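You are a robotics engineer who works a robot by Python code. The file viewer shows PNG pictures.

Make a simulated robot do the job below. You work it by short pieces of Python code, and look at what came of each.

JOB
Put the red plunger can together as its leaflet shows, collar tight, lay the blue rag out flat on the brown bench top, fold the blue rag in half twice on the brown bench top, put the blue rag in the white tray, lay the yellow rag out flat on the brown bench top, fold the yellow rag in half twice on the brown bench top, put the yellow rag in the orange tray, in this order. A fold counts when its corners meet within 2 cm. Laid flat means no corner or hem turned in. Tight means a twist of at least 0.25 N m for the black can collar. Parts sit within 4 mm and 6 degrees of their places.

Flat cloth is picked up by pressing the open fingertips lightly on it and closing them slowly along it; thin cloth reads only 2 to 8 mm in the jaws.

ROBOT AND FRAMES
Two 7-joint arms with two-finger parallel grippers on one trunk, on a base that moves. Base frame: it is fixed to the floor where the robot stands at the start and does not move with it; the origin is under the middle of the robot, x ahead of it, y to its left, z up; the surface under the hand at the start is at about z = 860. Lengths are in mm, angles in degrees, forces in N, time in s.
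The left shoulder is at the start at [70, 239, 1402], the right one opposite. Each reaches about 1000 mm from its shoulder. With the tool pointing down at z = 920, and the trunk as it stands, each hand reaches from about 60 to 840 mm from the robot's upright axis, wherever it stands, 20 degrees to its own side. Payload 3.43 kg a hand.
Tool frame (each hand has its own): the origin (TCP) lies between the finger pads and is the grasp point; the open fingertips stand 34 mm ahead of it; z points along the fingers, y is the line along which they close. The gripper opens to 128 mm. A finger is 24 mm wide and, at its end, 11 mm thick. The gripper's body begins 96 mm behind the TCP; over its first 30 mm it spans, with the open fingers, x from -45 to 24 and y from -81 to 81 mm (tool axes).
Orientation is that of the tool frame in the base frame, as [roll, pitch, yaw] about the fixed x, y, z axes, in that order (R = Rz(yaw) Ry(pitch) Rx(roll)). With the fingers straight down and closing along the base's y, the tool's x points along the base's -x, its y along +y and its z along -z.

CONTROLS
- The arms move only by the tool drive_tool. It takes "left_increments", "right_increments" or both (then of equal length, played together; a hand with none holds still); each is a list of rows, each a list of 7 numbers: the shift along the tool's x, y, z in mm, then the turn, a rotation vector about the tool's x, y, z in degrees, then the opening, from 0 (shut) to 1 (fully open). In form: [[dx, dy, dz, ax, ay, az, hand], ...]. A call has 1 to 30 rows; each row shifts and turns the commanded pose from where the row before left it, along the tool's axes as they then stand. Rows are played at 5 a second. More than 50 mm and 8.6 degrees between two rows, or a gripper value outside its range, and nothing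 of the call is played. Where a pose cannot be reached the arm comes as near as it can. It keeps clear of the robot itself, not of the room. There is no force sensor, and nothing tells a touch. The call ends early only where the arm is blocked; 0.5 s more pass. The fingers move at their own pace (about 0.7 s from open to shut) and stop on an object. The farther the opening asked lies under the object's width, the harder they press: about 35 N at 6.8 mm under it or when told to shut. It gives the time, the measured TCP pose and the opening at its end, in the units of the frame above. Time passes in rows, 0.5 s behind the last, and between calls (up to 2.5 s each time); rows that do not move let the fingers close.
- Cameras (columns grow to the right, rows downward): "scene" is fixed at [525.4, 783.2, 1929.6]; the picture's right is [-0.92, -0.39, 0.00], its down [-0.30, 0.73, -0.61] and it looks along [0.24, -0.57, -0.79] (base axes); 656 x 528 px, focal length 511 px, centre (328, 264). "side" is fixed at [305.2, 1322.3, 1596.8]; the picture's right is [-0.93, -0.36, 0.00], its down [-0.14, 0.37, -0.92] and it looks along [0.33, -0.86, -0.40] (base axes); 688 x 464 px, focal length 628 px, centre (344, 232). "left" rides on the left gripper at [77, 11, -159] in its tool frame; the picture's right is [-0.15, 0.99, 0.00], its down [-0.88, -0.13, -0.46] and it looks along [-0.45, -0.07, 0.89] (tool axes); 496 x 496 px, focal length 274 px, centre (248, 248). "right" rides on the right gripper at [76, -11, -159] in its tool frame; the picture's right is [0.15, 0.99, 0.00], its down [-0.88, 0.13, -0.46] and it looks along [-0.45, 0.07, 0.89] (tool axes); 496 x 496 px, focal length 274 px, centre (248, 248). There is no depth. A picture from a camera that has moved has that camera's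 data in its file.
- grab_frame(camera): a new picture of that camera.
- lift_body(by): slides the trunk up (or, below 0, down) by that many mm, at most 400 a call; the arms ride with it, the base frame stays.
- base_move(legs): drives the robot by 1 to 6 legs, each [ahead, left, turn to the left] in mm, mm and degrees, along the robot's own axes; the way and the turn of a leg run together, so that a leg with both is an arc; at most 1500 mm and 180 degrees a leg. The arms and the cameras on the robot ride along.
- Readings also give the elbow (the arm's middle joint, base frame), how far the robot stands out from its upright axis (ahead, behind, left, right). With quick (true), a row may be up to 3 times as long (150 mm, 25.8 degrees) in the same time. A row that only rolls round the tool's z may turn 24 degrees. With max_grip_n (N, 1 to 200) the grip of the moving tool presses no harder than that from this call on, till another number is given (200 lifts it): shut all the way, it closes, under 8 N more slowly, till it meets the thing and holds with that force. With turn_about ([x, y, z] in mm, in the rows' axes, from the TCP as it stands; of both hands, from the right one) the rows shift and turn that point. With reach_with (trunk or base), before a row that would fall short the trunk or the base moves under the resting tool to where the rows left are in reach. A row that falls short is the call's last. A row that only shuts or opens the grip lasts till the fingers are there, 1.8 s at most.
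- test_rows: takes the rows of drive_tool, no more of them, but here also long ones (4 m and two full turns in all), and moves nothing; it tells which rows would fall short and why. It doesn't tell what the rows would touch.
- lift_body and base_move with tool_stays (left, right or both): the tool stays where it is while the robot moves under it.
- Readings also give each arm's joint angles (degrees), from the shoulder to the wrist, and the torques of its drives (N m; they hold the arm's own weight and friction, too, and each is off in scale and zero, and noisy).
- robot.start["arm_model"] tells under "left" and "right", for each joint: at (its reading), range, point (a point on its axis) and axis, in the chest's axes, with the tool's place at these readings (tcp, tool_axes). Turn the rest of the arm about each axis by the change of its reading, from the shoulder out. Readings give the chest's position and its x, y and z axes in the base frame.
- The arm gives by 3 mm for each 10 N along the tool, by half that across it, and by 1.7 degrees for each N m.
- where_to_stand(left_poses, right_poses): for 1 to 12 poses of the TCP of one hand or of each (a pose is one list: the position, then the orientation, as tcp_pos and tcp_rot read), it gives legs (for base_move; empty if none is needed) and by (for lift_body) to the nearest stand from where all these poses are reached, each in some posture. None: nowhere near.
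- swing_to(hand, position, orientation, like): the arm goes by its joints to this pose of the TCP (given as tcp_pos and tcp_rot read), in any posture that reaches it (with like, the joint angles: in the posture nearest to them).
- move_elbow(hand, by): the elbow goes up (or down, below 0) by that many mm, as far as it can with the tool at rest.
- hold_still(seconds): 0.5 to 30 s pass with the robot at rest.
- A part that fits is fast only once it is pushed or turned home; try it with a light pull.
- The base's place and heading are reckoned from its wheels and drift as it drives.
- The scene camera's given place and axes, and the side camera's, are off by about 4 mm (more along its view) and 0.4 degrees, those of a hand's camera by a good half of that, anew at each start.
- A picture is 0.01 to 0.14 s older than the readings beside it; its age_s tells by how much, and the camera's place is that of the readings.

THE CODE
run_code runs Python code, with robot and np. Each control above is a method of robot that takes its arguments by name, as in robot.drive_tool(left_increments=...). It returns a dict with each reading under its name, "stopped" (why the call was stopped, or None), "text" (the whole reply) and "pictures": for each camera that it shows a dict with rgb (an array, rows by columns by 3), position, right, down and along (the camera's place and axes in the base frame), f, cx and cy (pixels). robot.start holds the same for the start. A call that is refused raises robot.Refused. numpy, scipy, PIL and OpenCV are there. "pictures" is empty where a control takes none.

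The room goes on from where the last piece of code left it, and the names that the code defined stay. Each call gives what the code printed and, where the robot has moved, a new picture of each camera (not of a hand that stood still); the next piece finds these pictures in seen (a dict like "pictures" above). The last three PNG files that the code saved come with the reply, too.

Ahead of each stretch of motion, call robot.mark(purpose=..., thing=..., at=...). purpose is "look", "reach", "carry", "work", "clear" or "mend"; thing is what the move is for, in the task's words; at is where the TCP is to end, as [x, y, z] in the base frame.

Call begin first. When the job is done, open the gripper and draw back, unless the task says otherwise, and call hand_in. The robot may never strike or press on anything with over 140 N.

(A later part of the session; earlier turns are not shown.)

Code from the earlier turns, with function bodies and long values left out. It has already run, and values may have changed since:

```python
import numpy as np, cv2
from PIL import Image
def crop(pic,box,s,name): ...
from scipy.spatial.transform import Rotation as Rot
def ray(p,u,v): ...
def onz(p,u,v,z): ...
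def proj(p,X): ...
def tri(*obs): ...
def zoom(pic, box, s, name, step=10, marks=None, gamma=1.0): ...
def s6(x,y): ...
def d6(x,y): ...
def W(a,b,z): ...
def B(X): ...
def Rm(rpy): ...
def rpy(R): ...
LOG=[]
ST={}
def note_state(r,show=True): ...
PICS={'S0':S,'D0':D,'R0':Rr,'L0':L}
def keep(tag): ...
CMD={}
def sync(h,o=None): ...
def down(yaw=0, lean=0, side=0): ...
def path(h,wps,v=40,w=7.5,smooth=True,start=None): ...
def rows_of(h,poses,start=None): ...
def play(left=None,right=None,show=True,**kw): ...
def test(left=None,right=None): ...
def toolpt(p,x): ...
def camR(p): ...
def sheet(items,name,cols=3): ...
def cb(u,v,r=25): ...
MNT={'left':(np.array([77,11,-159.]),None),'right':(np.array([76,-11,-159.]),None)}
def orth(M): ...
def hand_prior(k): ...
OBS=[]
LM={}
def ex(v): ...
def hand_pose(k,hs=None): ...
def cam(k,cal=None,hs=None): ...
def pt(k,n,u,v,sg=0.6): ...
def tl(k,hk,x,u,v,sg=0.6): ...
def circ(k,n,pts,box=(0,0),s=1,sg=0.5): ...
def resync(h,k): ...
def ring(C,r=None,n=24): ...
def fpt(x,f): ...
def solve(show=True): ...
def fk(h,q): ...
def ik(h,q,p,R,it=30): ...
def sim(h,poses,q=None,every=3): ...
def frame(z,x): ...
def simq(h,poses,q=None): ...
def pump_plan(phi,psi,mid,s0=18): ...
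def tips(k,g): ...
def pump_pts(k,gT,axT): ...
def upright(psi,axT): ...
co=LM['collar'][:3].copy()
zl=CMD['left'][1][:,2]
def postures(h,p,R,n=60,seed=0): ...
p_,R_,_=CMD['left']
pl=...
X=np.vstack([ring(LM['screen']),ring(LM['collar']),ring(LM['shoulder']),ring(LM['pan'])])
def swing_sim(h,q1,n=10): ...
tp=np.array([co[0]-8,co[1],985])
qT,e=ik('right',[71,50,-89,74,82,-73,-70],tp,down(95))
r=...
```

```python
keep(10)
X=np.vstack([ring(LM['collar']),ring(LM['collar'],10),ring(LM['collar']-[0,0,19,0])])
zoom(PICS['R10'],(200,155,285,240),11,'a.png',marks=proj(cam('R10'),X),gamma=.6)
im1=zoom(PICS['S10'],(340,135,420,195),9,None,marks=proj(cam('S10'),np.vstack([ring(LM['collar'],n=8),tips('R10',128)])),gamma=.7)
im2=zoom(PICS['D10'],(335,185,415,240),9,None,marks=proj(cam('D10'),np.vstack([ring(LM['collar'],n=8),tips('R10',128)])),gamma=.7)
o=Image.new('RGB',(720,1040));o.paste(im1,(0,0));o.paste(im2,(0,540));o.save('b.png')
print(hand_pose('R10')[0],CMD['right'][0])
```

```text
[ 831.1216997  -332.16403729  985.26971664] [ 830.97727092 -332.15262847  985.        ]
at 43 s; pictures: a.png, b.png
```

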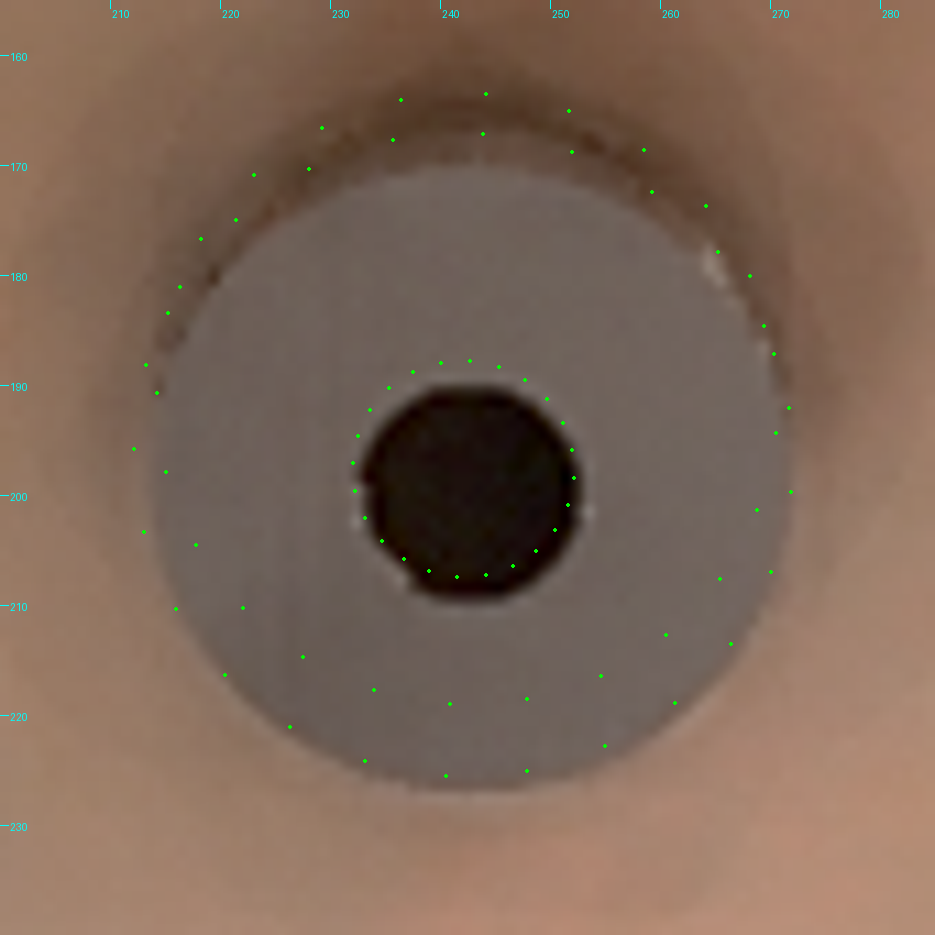

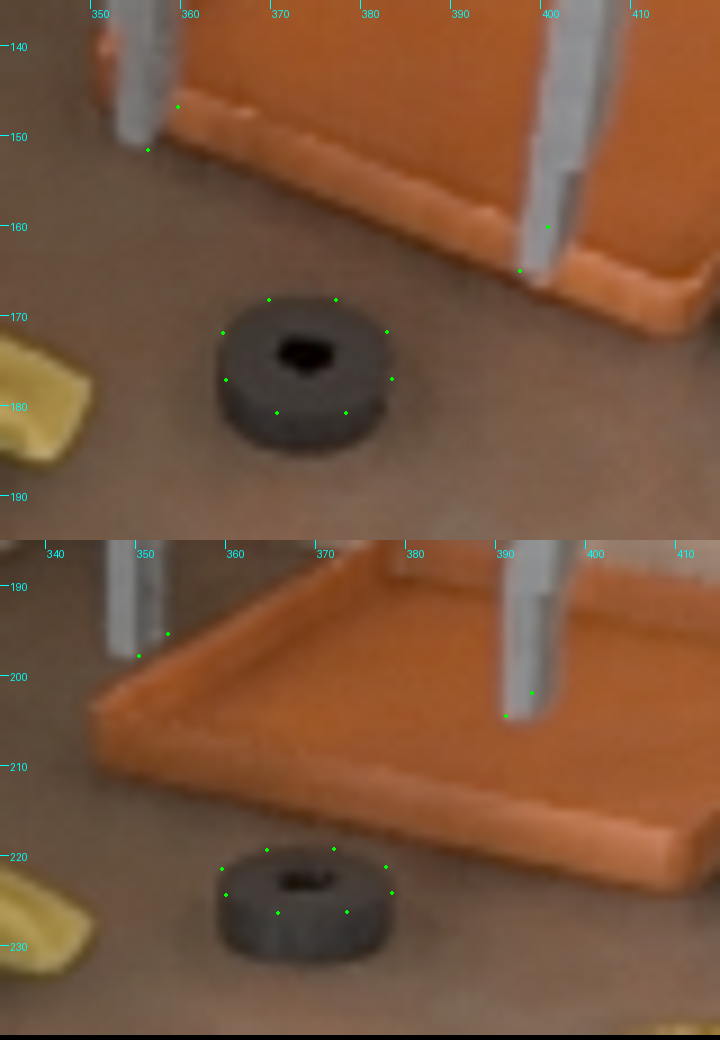

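```python
OBS[:]=[o for o in OBS if not(o[1]=='R1' and o[2]=='collar' and o[0]=='circ')]
circ('R10','collar',[(470,165),(150,480),(793,480),(470,790),(250,700),(692,703),(245,250),(690,252)],(200,155),11)
pt('R10','collar',200+471/11,155+494/11,.4)
tl('S10','R10',(-12,-64,34),340+147/9,135+148/9);tl('S10','R10',(-12,64,34),340+517/9,135+277/9)
tl('D10','R10',(-12,-64,34),335+137/9,185+(659-540)/9);tl('D10','R10',(-12,64,34),335+502/9,185+(718-540)/9)
circ('R9','screen',[(176,185),(300,63),(432,200),(310,320),(210,97),(392,107),(218,280),(398,285)],(140,140),6,sg=.6)
pt('R9','collar',140+147/6,140+664/6)
solve()
co=LM['collar'][:3].copy();resync('right','R10')
robot.mark(purpose='reach',thing='black can collar',at=[round(co[0]),round(co[1]),895])
zg=LM['FR'][2]+3+34
r=play(right=path('right',[dict(p=[co[0],co[1],935],R=down(95),o=.6,v=25),dict(p=[co[0],co[1],zg],v=14)]))
```

```text
scene [-1.15 -1.38  0.46 -0.28  0.1   0.38]
side [-3.3  -3.56 -3.66  0.    0.53  0.05]
left [-0.44 -0.93  0.79  0.16 -0.02  0.08]
right [ 2.67 -2.81  2.39  0.06 -0.04 -0.04]
{'L1': [0.4, -0.4, -0.5], 'L2': [-0.5, -0.6, -0.4], 'L3': [-0.2, 0.8, 0.5], 'L5': [-0.2, 0.3, -0.1], 'R1': [0.4, 0.2, 0.1], 'R10': [0.2, -0.0, -0.3], 'R2': [-0.3, -0.2, 0.5], 'R9': [0.0, -0.0, 0.1]}
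FL [619.  511.5 858.2] +- [1.  1.  1.6]
FR [ 413.1 -610.9  858.3] +- [1.6 2.5 1.7]
neck [700.1 332.8 978.3  22.2] +- [0.7 0.9 1.6 0.2]
flange [950.1 355.4 968.3  20.4] +- [0.8 0.7 1.5 0.2]
spig [950.2 355.5 986.9   9.6] +- [0.8 0.7 1.5 0.2]
pan [930.7 251.9 944.6  52.3] +- [0.9 1.3 2.2 0.5]
b1 [927.4 399.6 898.8] +- [0.9 0.9 1.5]
b2 [986.9 389.2 898.7] +- [1.1 0.9 1.5]
screen [ 677.  -258.9  860.4   41.5] +- [1.  1.1 1.7 0.3]
collar [ 838.4 -330.9  878.7   28.8] +- [0.8 0.9 1.6 0.2]
fing [11.6  0.7 33.9] +- [0.1 0.2 0.5]
shoulder [700.1 332.9 945.3  68.4] +- [0.7 0.9 1.8 0.3]
ptop [746.3 515.4 877.9] +- [1.1 1.1 1.7]
pfl [747.3 494.8 876.6] +- [1.1 1.1 1.8]
big: [('L1', 'shoulder', [-0.7, 0.3, 0.2, 0.2, -0.9, 0.6, 1.7, -0.5])]
t 44.6 stopped None
  left [876.9, 512.4, 1131.7] bench [ 780.3  650.1 1131.7] [180.0, 0.2, 160.3] gap 128.0 q [-54.2, 127.2, 32.3, 108.9, -77.3, 57.7, -148.1] elb [ 538.  819. 1542.]
  right [837.1, -331.5, 895.3] bench [ 880.3 -188.8  895.3] [-179.8, 0.1, -94.6] gap 77.3 q [63.7, 46.8, -87.2, 68.4, 78.9, -67.9, -72.0] elb [ 579. -282. 1265.]
  err right [-1.2 -0.8  0. ] [ 0.12 -0.19 -0.1 ] tq [25.52, 9.22, 8.32, 1.39, -0.23, 0.29, 0.04]
at 45 s; pictures: scene, right, side
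```

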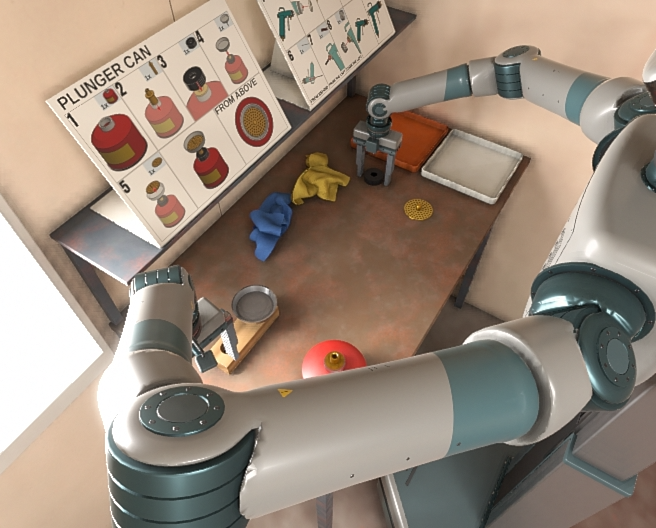

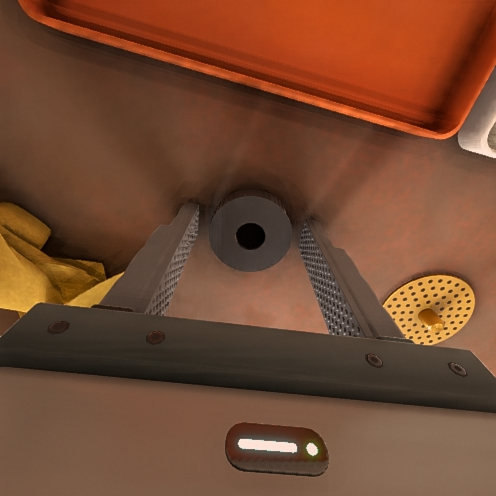

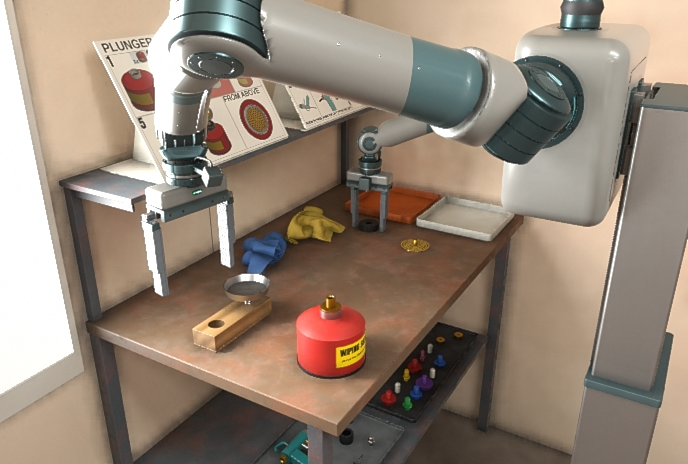

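```python
keep(11)
X=np.vstack([ring(LM['collar']),ring(LM['collar'],10),tips('R11',77.3)])
zoom(PICS['R11'],(185,180,315,280),8,'a.png',marks=proj(cam('R11'),X),gamma=.6)
hp,hR=hand_pose('R11');print(hR.T@(co-hp))
nk=LM['neck'][:3].copy()
pr=path('right',[dict(d=[0,0,50],v=25),dict(p=[co[0]-40,co[1]+60,1010],R=down(115)),dict(p=[nk[0]+3,nk[1]-45,1075],R=down(265))],w=8.4)
test(right=pr+path('right',[dict(p=[nk[0],nk[1],1000])],start=pr[-1]))
```

```text
[-0.80070929 -0.3913251  16.97745554]
28 rows: every row is in reach
at 45 s; pictures: scene, side, a.png
```

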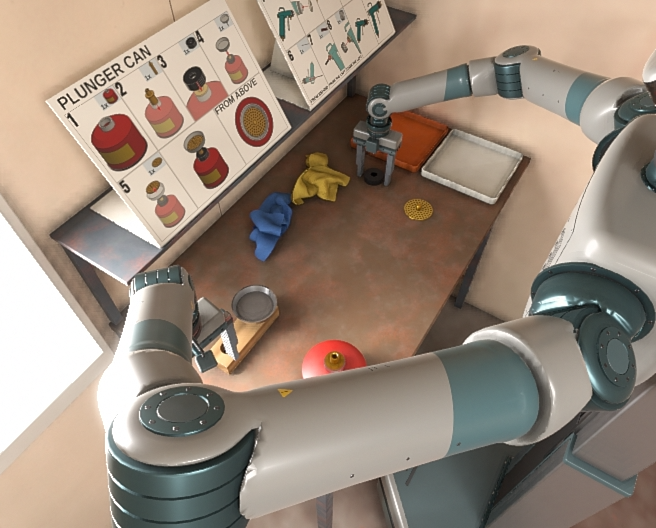

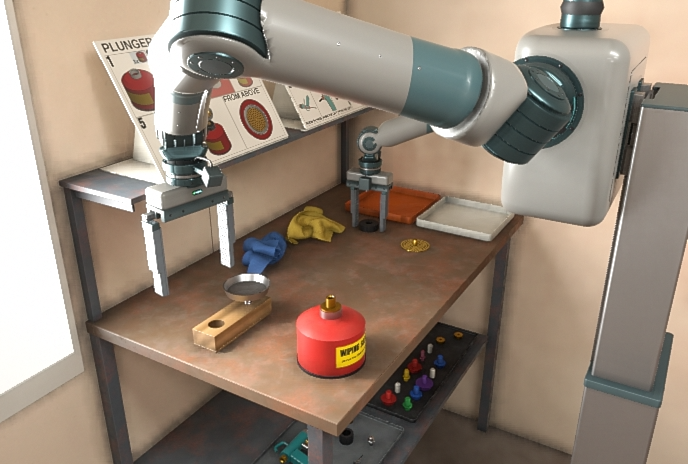

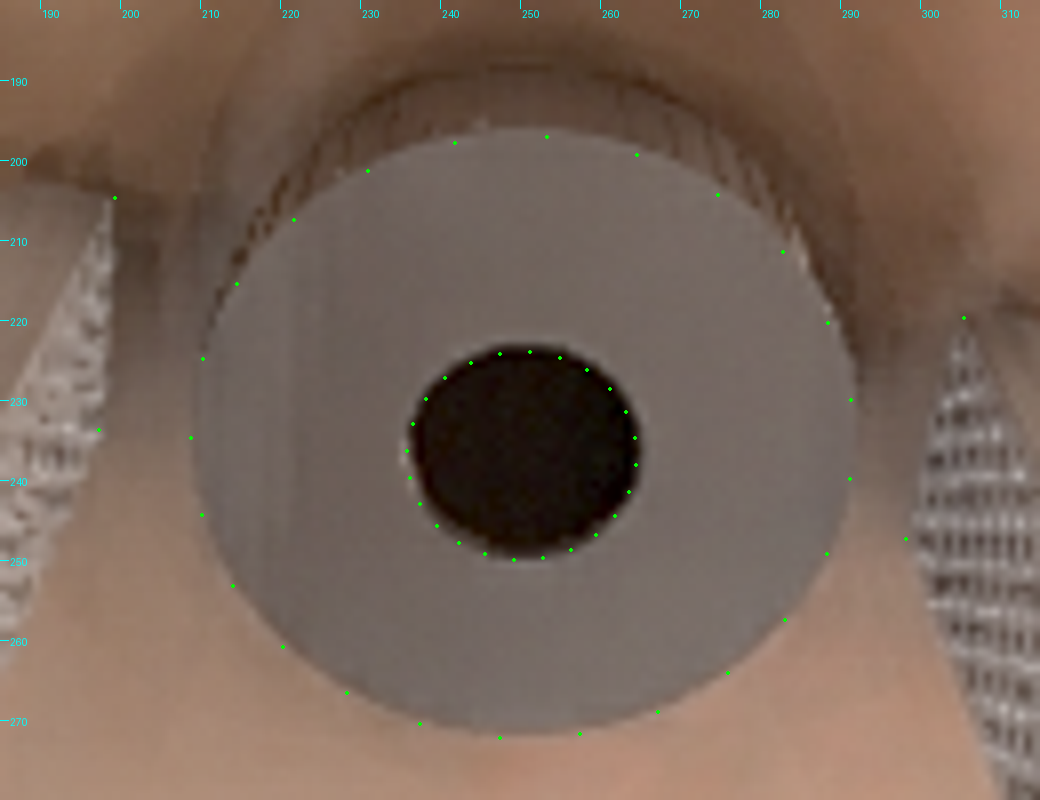

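```python
p_,R_,_=CMD['right']
r=play(right=[(p_,R_,0.0)]+path('right',[dict(d=[0,0,40],v=20)],start=(p_,R_,0.0)))
if ST['right_finger_gap']>50:
    robot.mark(purpose='carry',thing='black can collar onto the can neck',at=[700,333,1003])
    Rc=down(265);pre=np.array([nk[0],nk[1],1056])-Rc[:,0]*45
    r=play(right=path('right',[dict(p=[co[0]-40,co[1]+60,1010],R=down(115)),dict(p=pre+[8,-35,4],R=down(257)),dict(p=pre,R=Rc,n=2)],w=8.4))
```

```text
t 46.3 stopped None
  left [877.1, 512.5, 1131.5] bench [ 780.5  650.2 1131.5] [180.0, 0.2, 160.3] gap 128.0 q [-54.2, 127.2, 32.3, 108.9, -77.2, 57.7, -148.1] elb [ 538.  819. 1542.]
  right [837.1, -330.5, 936.4] bench [ 880.2 -187.8  936.4] [179.9, 0.1, -94.6] gap 56.9 q [66.3, 49.1, -86.1, 73.1, 79.1, -72.0, -70.1] elb [ 574. -290. 1285.]
  err right [-1.4  0.2  1.1] [ 0.09  0.11 -0.1 ] tq [26.15, 9.35, 8.9, 1.39, -0.06, 0.11, 0.01]
t 52.2 stopped None
  left [876.6, 513.8, 1130.5] bench [ 779.8  651.4 1130.5] [-179.9, 0.2, 160.3] gap 128.0 q [-54.1, 127.3, 32.3, 109.0, -77.2, 57.8, -147.9] elb [ 536.  818. 1539.]
  right [688.7, 289.0, 1057.5] bench [ 631.6  398.7 1057.5] [179.7, -0.2, 75.3] gap 56.9 q [80.1, -3.8, -97.7, 106.0, 78.0, -85.9, -154.1] elb [ 712.   69. 1324.]
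  err right [-0.1 -0.2  1.5] [ 0.17 -0.32 -0.2 ] tq [25.23, -1.31, 9.64, 2.05, -0.1, 0.28, -0.05]
at 52 s; pictures: scene, right, side
```

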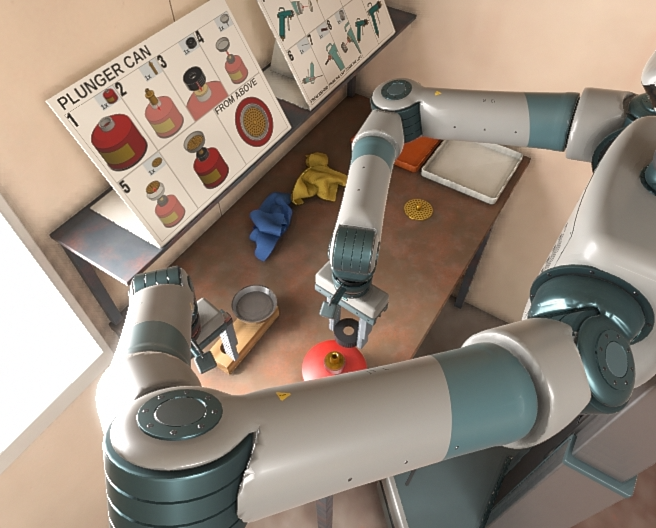

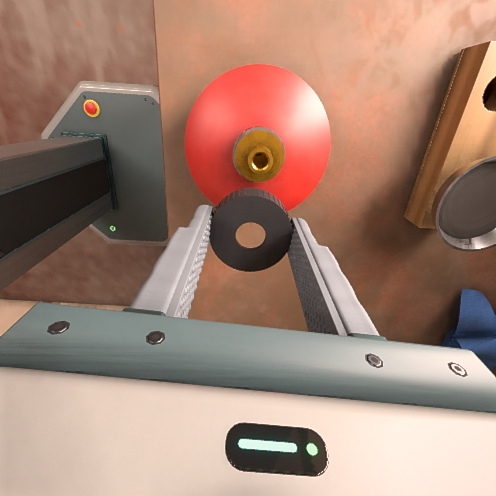

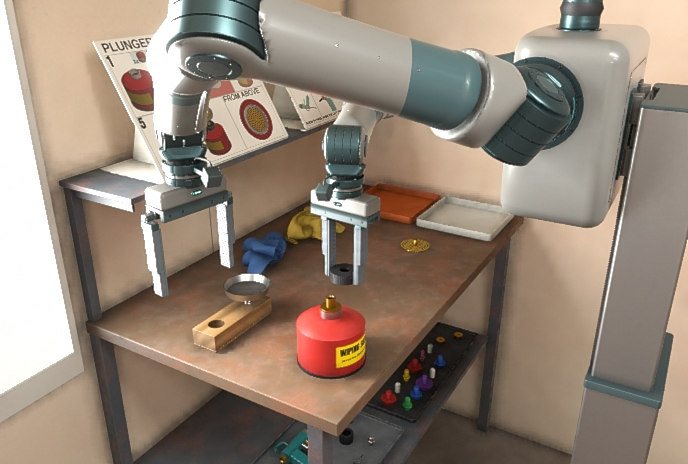

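```python
keep(12)
hp,hR=hand_pose('R12');cT=np.array([-0.4,0,16.8]);cw=hp+hR@cT
sp=np.array([nk[0],nk[1],nk[2]+22.6,9.6]);fl=np.array([nk[0],nk[1],nk[2]+4,20.4])
X=np.vstack([ring(sp),ring(fl),ring(LM['shoulder']),ring(np.append(cw,28.8)),ring(np.append(cw,10.1))])
zoom(PICS['R12'],(220,115,300,195),12,'a.png',marks=proj(cam('R12'),X))
zoom(PICS['R12'],(175,55,340,280),4.5,'b.png',marks=proj(cam('R12'),X),gamma=.8)
zoom(PICS['D12'],(310,255,375,325),12,'c.png',marks=proj(cam('D12'),np.vstack([ring(sp,n=8),ring(fl,n=12),ring(np.append(cw,28.8),n=12),tips('R12',56.9)])),gamma=.8)
```

```text
at 52 s; pictures: a.png, b.png, c.png
```

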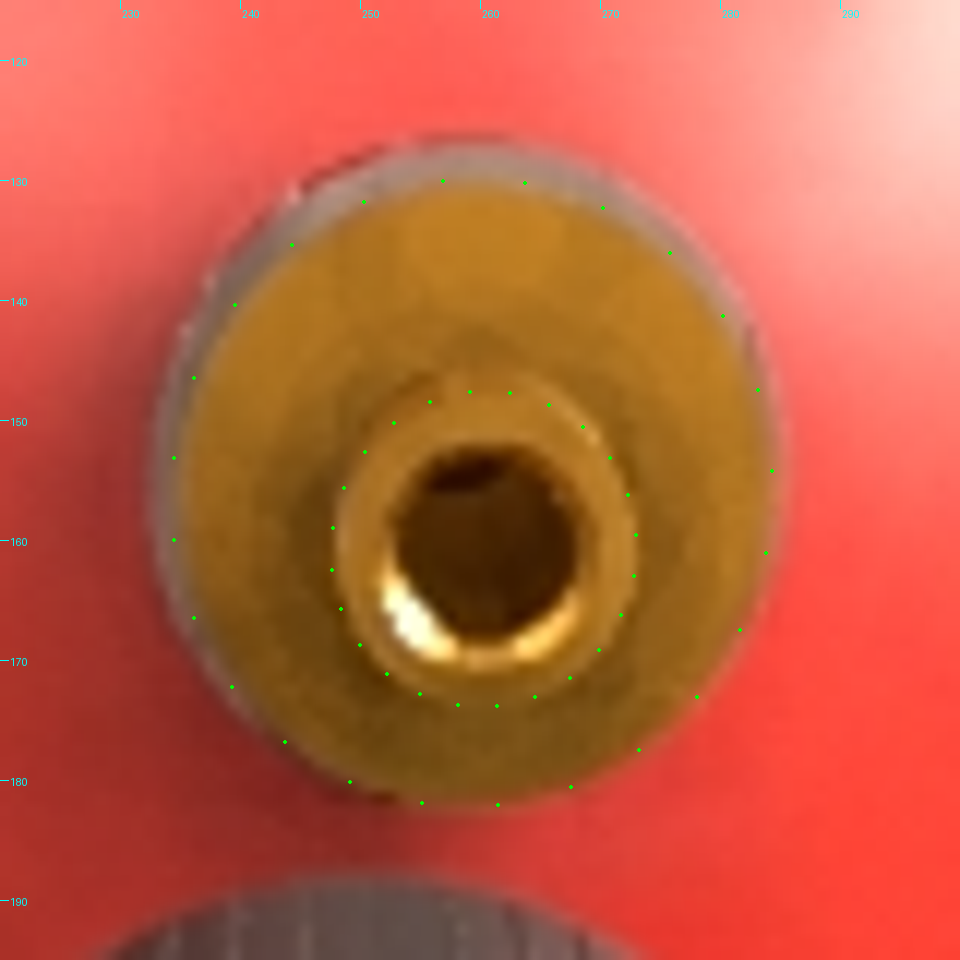

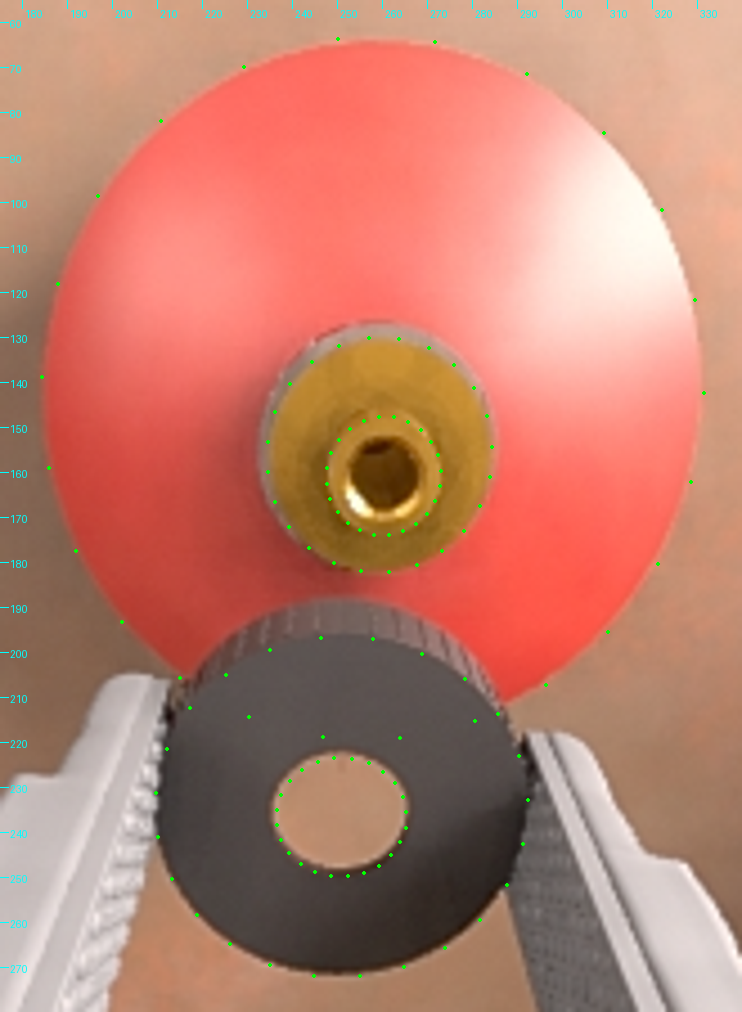

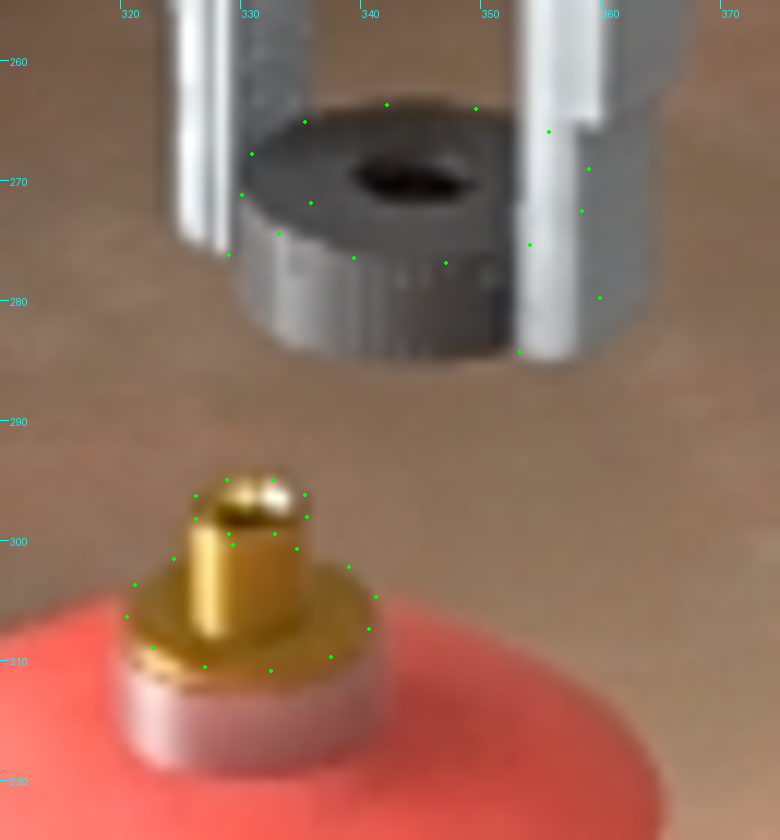

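```python
resync('right','R12');cT=np.array([0.1,0.2,16.8])
tgt=nk-Rc@cT
r=play(right=path('right',[dict(p=[tgt[0],tgt[1],1046],R=Rc,v=18),dict(p=[tgt[0],tgt[1],1027],v=10)]))
```

```text
t 53.8 stopped None
  left [876.6, 513.8, 1130.5] bench [ 779.8  651.4 1130.5] [-179.9, 0.2, 160.3] gap 128.0 q [-54.1, 127.4, 32.3, 109.0, -77.2, 57.8, -147.9] elb [ 536.  818. 1539.]
  right [698.9, 332.6, 1025.9] bench [ 634.4  443.4 1025.9] [180.0, -0.1, 75.9] gap 56.9 q [77.3, -9.5, -99.7, 96.7, 76.3, -84.0, -157.6] elb [ 704.  110. 1305.]
  err right [-0.9 -0.3 -1.1] [ 0.1  -0.01  0.4 ] tq [23.82, -3.99, 9.79, 2.15, -0.22, 0.31, 0.1]
at 54 s; pictures: scene, right, side
```

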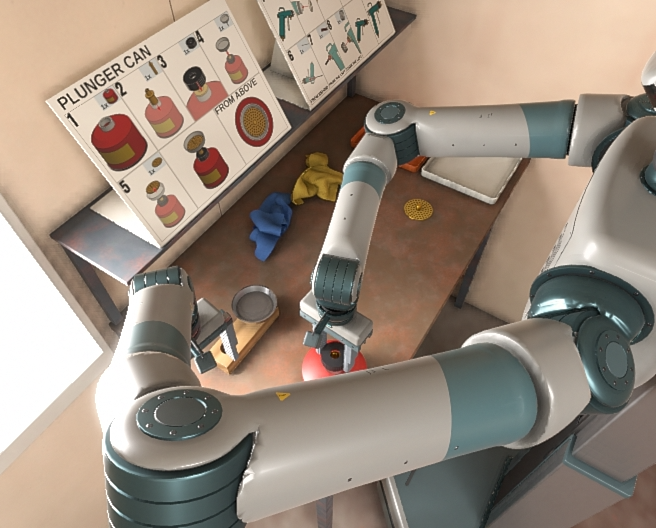

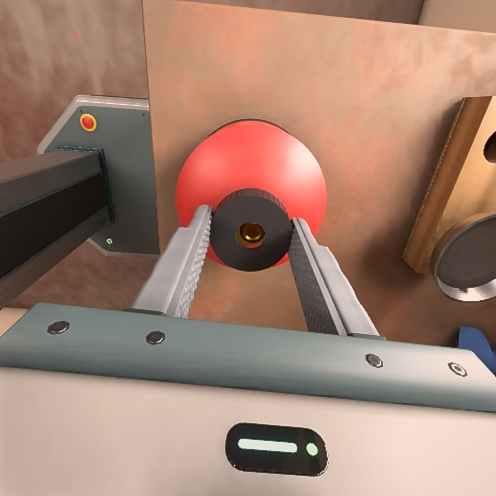

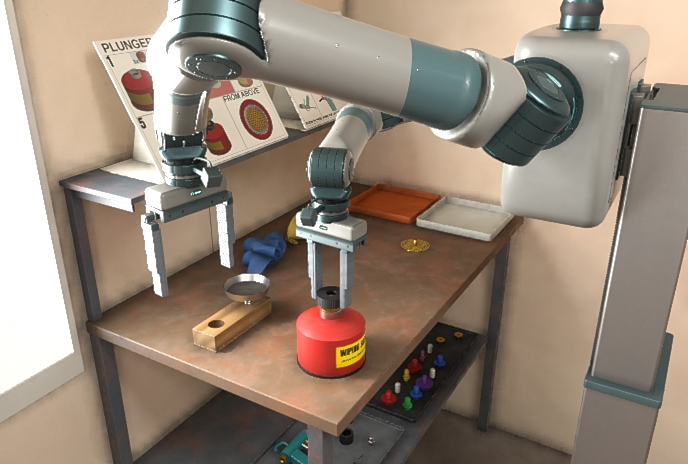

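```python
keep(13)
hp,hR=hand_pose('R13');cw=hp+hR@cT;print(hp,CMD['right'][0],cw-nk)
spc=np.append(cw+hR@[0,0,cw[2]-sp[2]],9.6)
X=np.vstack([ring(spc),ring(spc,6),ring(np.append(cw,10.1),n=12)])
zoom(PICS['R13'],(225,205,275,260),16,'a.png',marks=proj(cam('R13'),X))
zoom(PICS['R13'],(160,110,340,290),5,'b.png',marks=proj(cam('R13'),ring(np.array([cw[0],cw[1],945.3,68.2]),n=48)),gamma=.8)
```

```text
[ 699.36012252  332.29187453 1025.79222412] [ 699.84147227  332.71635307 1027.        ] [-0.46457452 -0.35338682 30.66250477]
at 54 s; pictures: a.png, b.png
```

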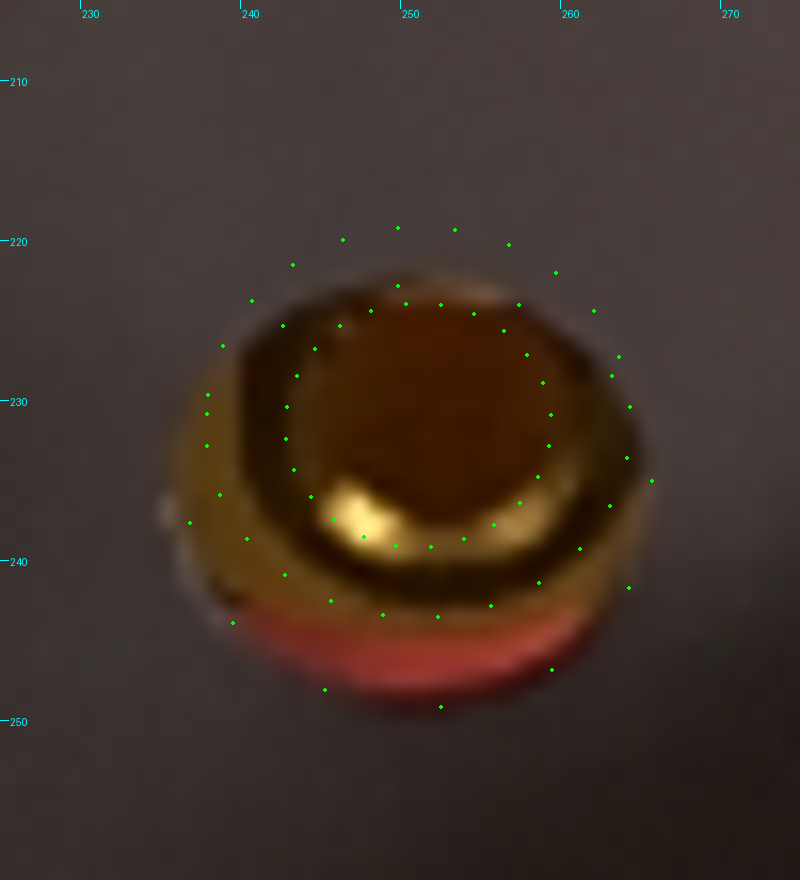

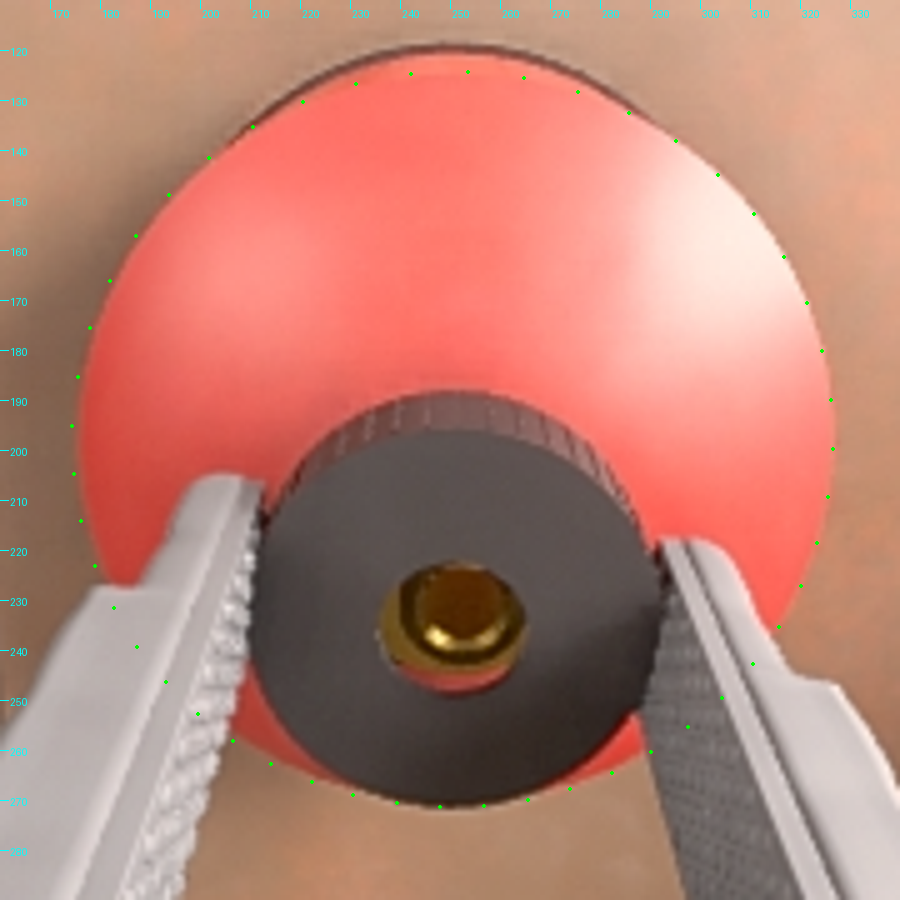

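```python
r=play(right=path('right',[dict(d=Rc@[0.2,1.0,2],n=1),dict(d=[0,0,-16],v=5)]))
```

```text
t 55.6 stopped None
  left [876.6, 513.8, 1130.5] bench [ 779.8  651.4 1130.5] [-179.9, 0.2, 160.3] gap 128.0 q [-54.1, 127.4, 32.3, 109.0, -77.2, 57.8, -147.9] elb [ 536.  818. 1539.]
  right [701.3, 332.2, 1007.1] bench [ 636.9  443.4 1007.1] [179.9, -0.1, 75.9] gap 56.9 q [75.9, -9.5, -101.0, 95.5, 74.8, -82.9, -158.3] elb [ 699.  112. 1296.]
  err right [ 0.5 -0.4 -1.9] [ 0.09 -0.11  0.4 ] tq [24.11, -2.98, 9.88, 2.42, -0.15, 0.26, 0.03]
at 56 s; pictures: scene, right, side
```

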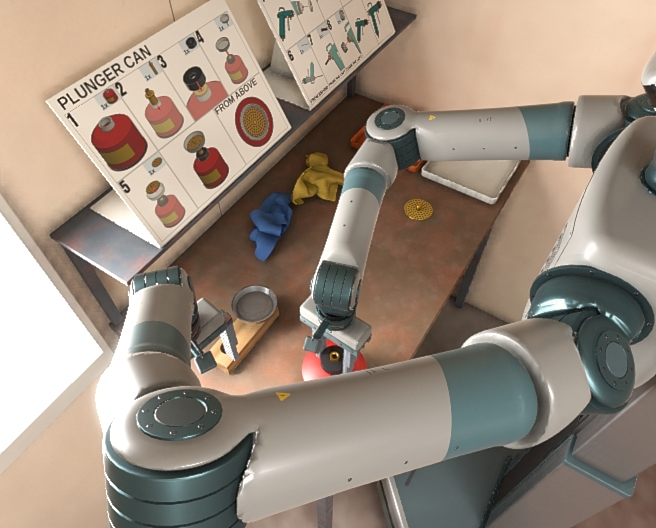

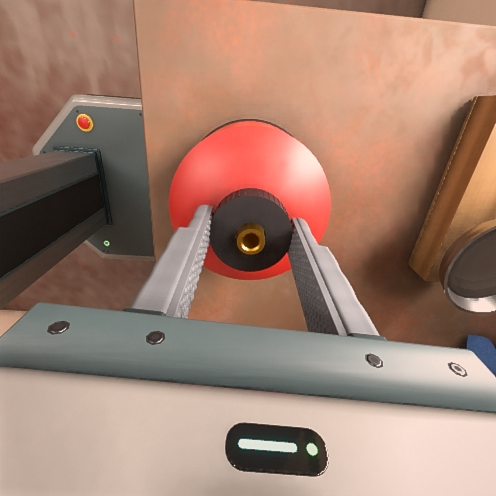

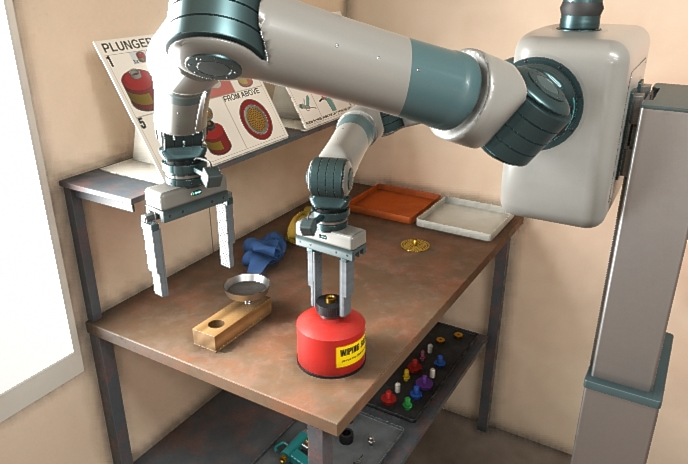

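```python
keep(14)
def collar_view(k):
    hp,hR=hand_pose('R'+k);cw=hp+hR@cT;print(hp,CMD['right'][0],cw-nk)
    spc=np.array([cw[0],cw[1],sp[2],9.6])
    X=np.vstack([ring(spc),ring(np.append(cw,10.1),n=12)])
    im1=zoom(PICS['R'+k],(220,205,280,270),10,None,marks=proj(cam('R'+k),X))
    im2=zoom(PICS['D'+k],(300,280,370,345),10,None,marks=proj(cam('D'+k),np.vstack([ring(sp,n=8),ring(np.append(cw,28.8),n=12)])),gamma=.8)
    o=Image.new('RGB',(1300,650));o.paste(im1,(0,0));o.paste(im2,(600,0));o.save('a.png')
collar_view('14');print(LOG[-1]['text'].split('\n')[13])
```

```text
[ 700.82205582  332.75028463 1007.10882656] [ 700.85969591  332.65960259 1009.        ] [ 1.00984479  0.08691992 11.97916963]
right joints allow a turn about the tool's z of: [350.0, -10.0]
at 56 s; pictures: a.png
```

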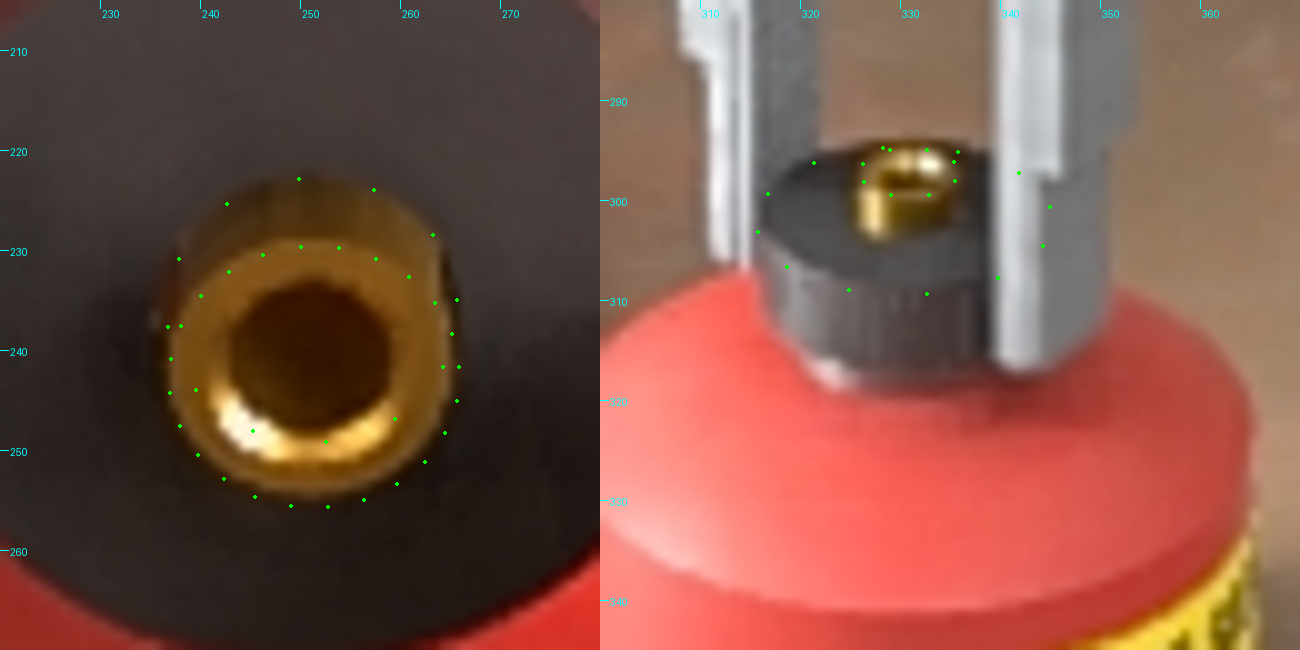

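```python
def label_edge():
    im=robot.grab_frame(camera='side')['pictures']['side']['rgb'].astype(float)
    b=im[352:364,322:366]; y=((b[...,1]>150)&(b[...,2]<110)).astype(float)
    return round(float(np.mean([np.argmax(row)+322 if row.any() else np.nan for row in y])),1)
def screw(deg,dz,**kw):
    n=int(np.ceil(abs(deg)/22));p,R,o=CMD['right'];ps=[]
    for i in range(1,n+1): ps.append((p+np.array([0,0,-dz*i/n]),R@ex([0,0,deg*i/n]),o))
    r=play(right=ps,show=False,**kw)
    ea=np.degrees(Rot.from_matrix(CMD['right'][1].T@Rm(r['right_tcp_rot'])).as_rotvec())
    print('q7',r['right_joint angles'][6],'pos',r['right_tcp_pos'],'cmdz %.1f'%CMD['right'][0][2],'lag %.1f'%ea[2],'tq',r['right_joint torques'],'gap',r['right_finger_gap'],'label',label_edge(),r['stopped'])
    return r
print(label_edge())
robot.mark(purpose='work',thing='black can collar: screw tight',at=[701,333,1003])
r=play(right=path('right',[dict(d=[0,0,-4],n=1)]),max_grip_n=20)
r=screw(66,1)
```

```text
336.0
t 56.4 stopped None
  left [876.1, 513.9, 1130.6] bench [ 779.3  651.5 1130.6] [-179.9, 0.2, 160.3] gap 128.0 q [-54.2, 127.4, 32.4, 109.0, -77.2, 57.8, -147.9] elb [ 536.  818. 1539.]
  right [699.6, 331.9, 1006.2] bench [ 635.2  442.8 1006.2] [-179.9, -0.2, 75.9] gap 56.8 q [75.7, -9.5, -101.0, 95.2, 74.9, -82.7, -158.6] elb [ 698.  111. 1294.]
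  err right [-1.1 -1.   1.2] [0.21 0.08 0.4 ] tq [22.43, -1.94, 6.46, 1.54, -0.31, -0.18, -0.01]
q7 -94.6 pos [699.5, 332.0, 1005.8] cmdz 1004.0 lag -0.2 tq [20.86, -2.56, 6.47, 1.92, -0.14, -0.08, 0.06] gap 56.8 label 336.0 None
at 58 s; pictures: scene, right, side
```

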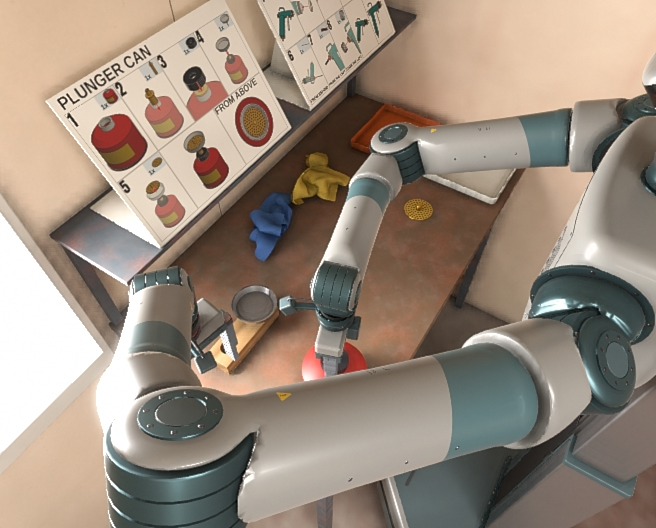

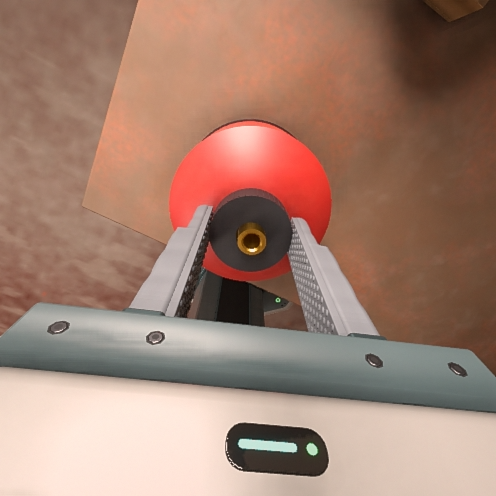

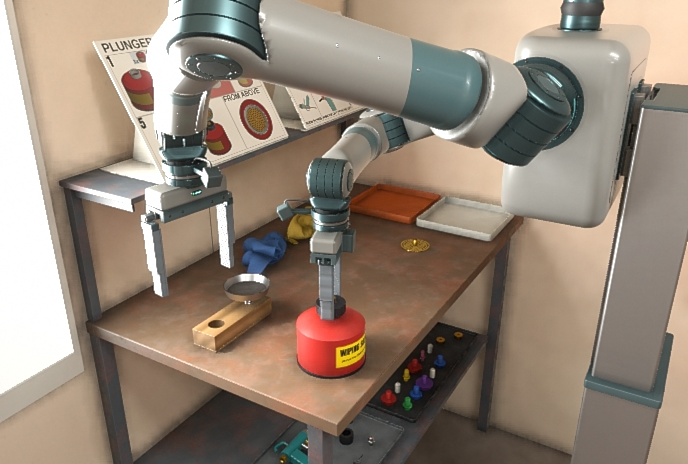

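```python
for i in range(6):
    r=screw(43,0.5)
    if r['stopped'] or r['right_joint torques'][6]>0.3 or abs(label_edge()-336)>1: break
```

```text
q7 -53.7 pos [700.5, 331.4, 1005.1] cmdz 1003.5 lag -0.3 tq [20.01, -4.84, 5.95, 3.05, 0.0, -0.11, -0.02] gap 56.8 label 336.0 None
q7 -13.7 pos [700.5, 331.5, 1004.8] cmdz 1003.0 lag -0.2 tq [19.53, -5.37, 5.66, 3.29, -0.05, -0.34, 0.09] gap 56.8 label 336.0 None
q7 26.7 pos [700.7, 331.5, 1004.6] cmdz 1002.5 lag -0.6 tq [19.84, -5.82, 4.59, 2.75, -0.25, 0.5, 0.05] gap 56.8 label 336.0 None
q7 69.1 pos [700.6, 332.6, 1004.9] cmdz 1002.0 lag -0.3 tq [20.22, -5.65, 4.25, 2.52, -0.31, 0.52, 0.08] gap 56.8 label 336.0 None
q7 110.9 pos [700.6, 332.6, 1004.7] cmdz 1001.5 lag -0.6 tq [18.55, -7.05, 5.16, 2.38, -0.5, 0.24, 0.03] gap 56.8 label 336.0 None
q7 150.7 pos [700.6, 332.5, 1004.5] cmdz 1001.0 lag -0.6 tq [18.74, -8.3, 4.81, 2.9, -0.63, 0.31, 0.02] gap 56.8 label 336.0 None
at 64 s; pictures: scene, right, side
```

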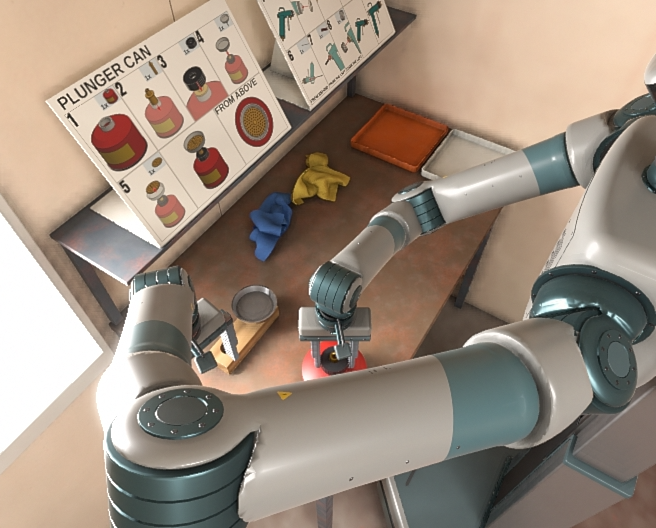

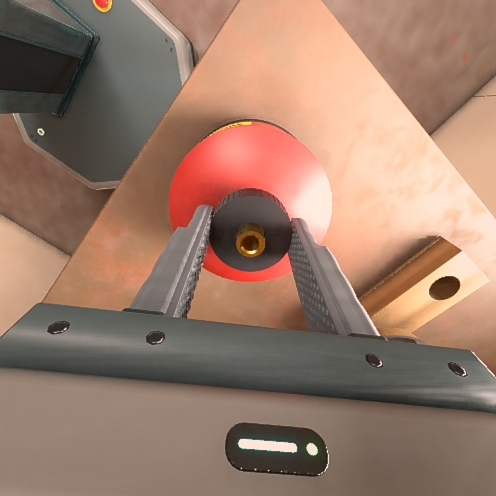

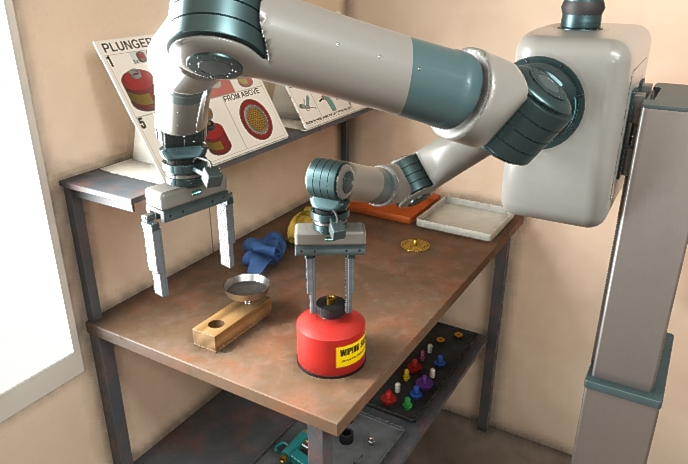

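```python
keep(15);collar_view('15');print(ST['right_joint angles'],B(ST['right_elbow']),LOG[-1]['text'].split('\n')[13])
sheet([('R14',(225,215,275,265),12),('R15',(225,215,275,265),12),('D14',(305,285,355,335),12),('D15',(305,285,355,335),12)],'b.png',2)
```

```text
[ 700.24959494  332.28499899 1004.25063603] [ 700.85969591  332.65960259 1001.        ] [ 0.28698249 -0.28244796  9.12027594]
[50.4, -10.3, -76.0, 94.7, 50.1, -110.2, 150.7] [ 620.2  116.7 1143. ] right joints allow a turn about the tool's z of: [20.0, -340.0]
at 64 s; pictures: a.png, b.png
```

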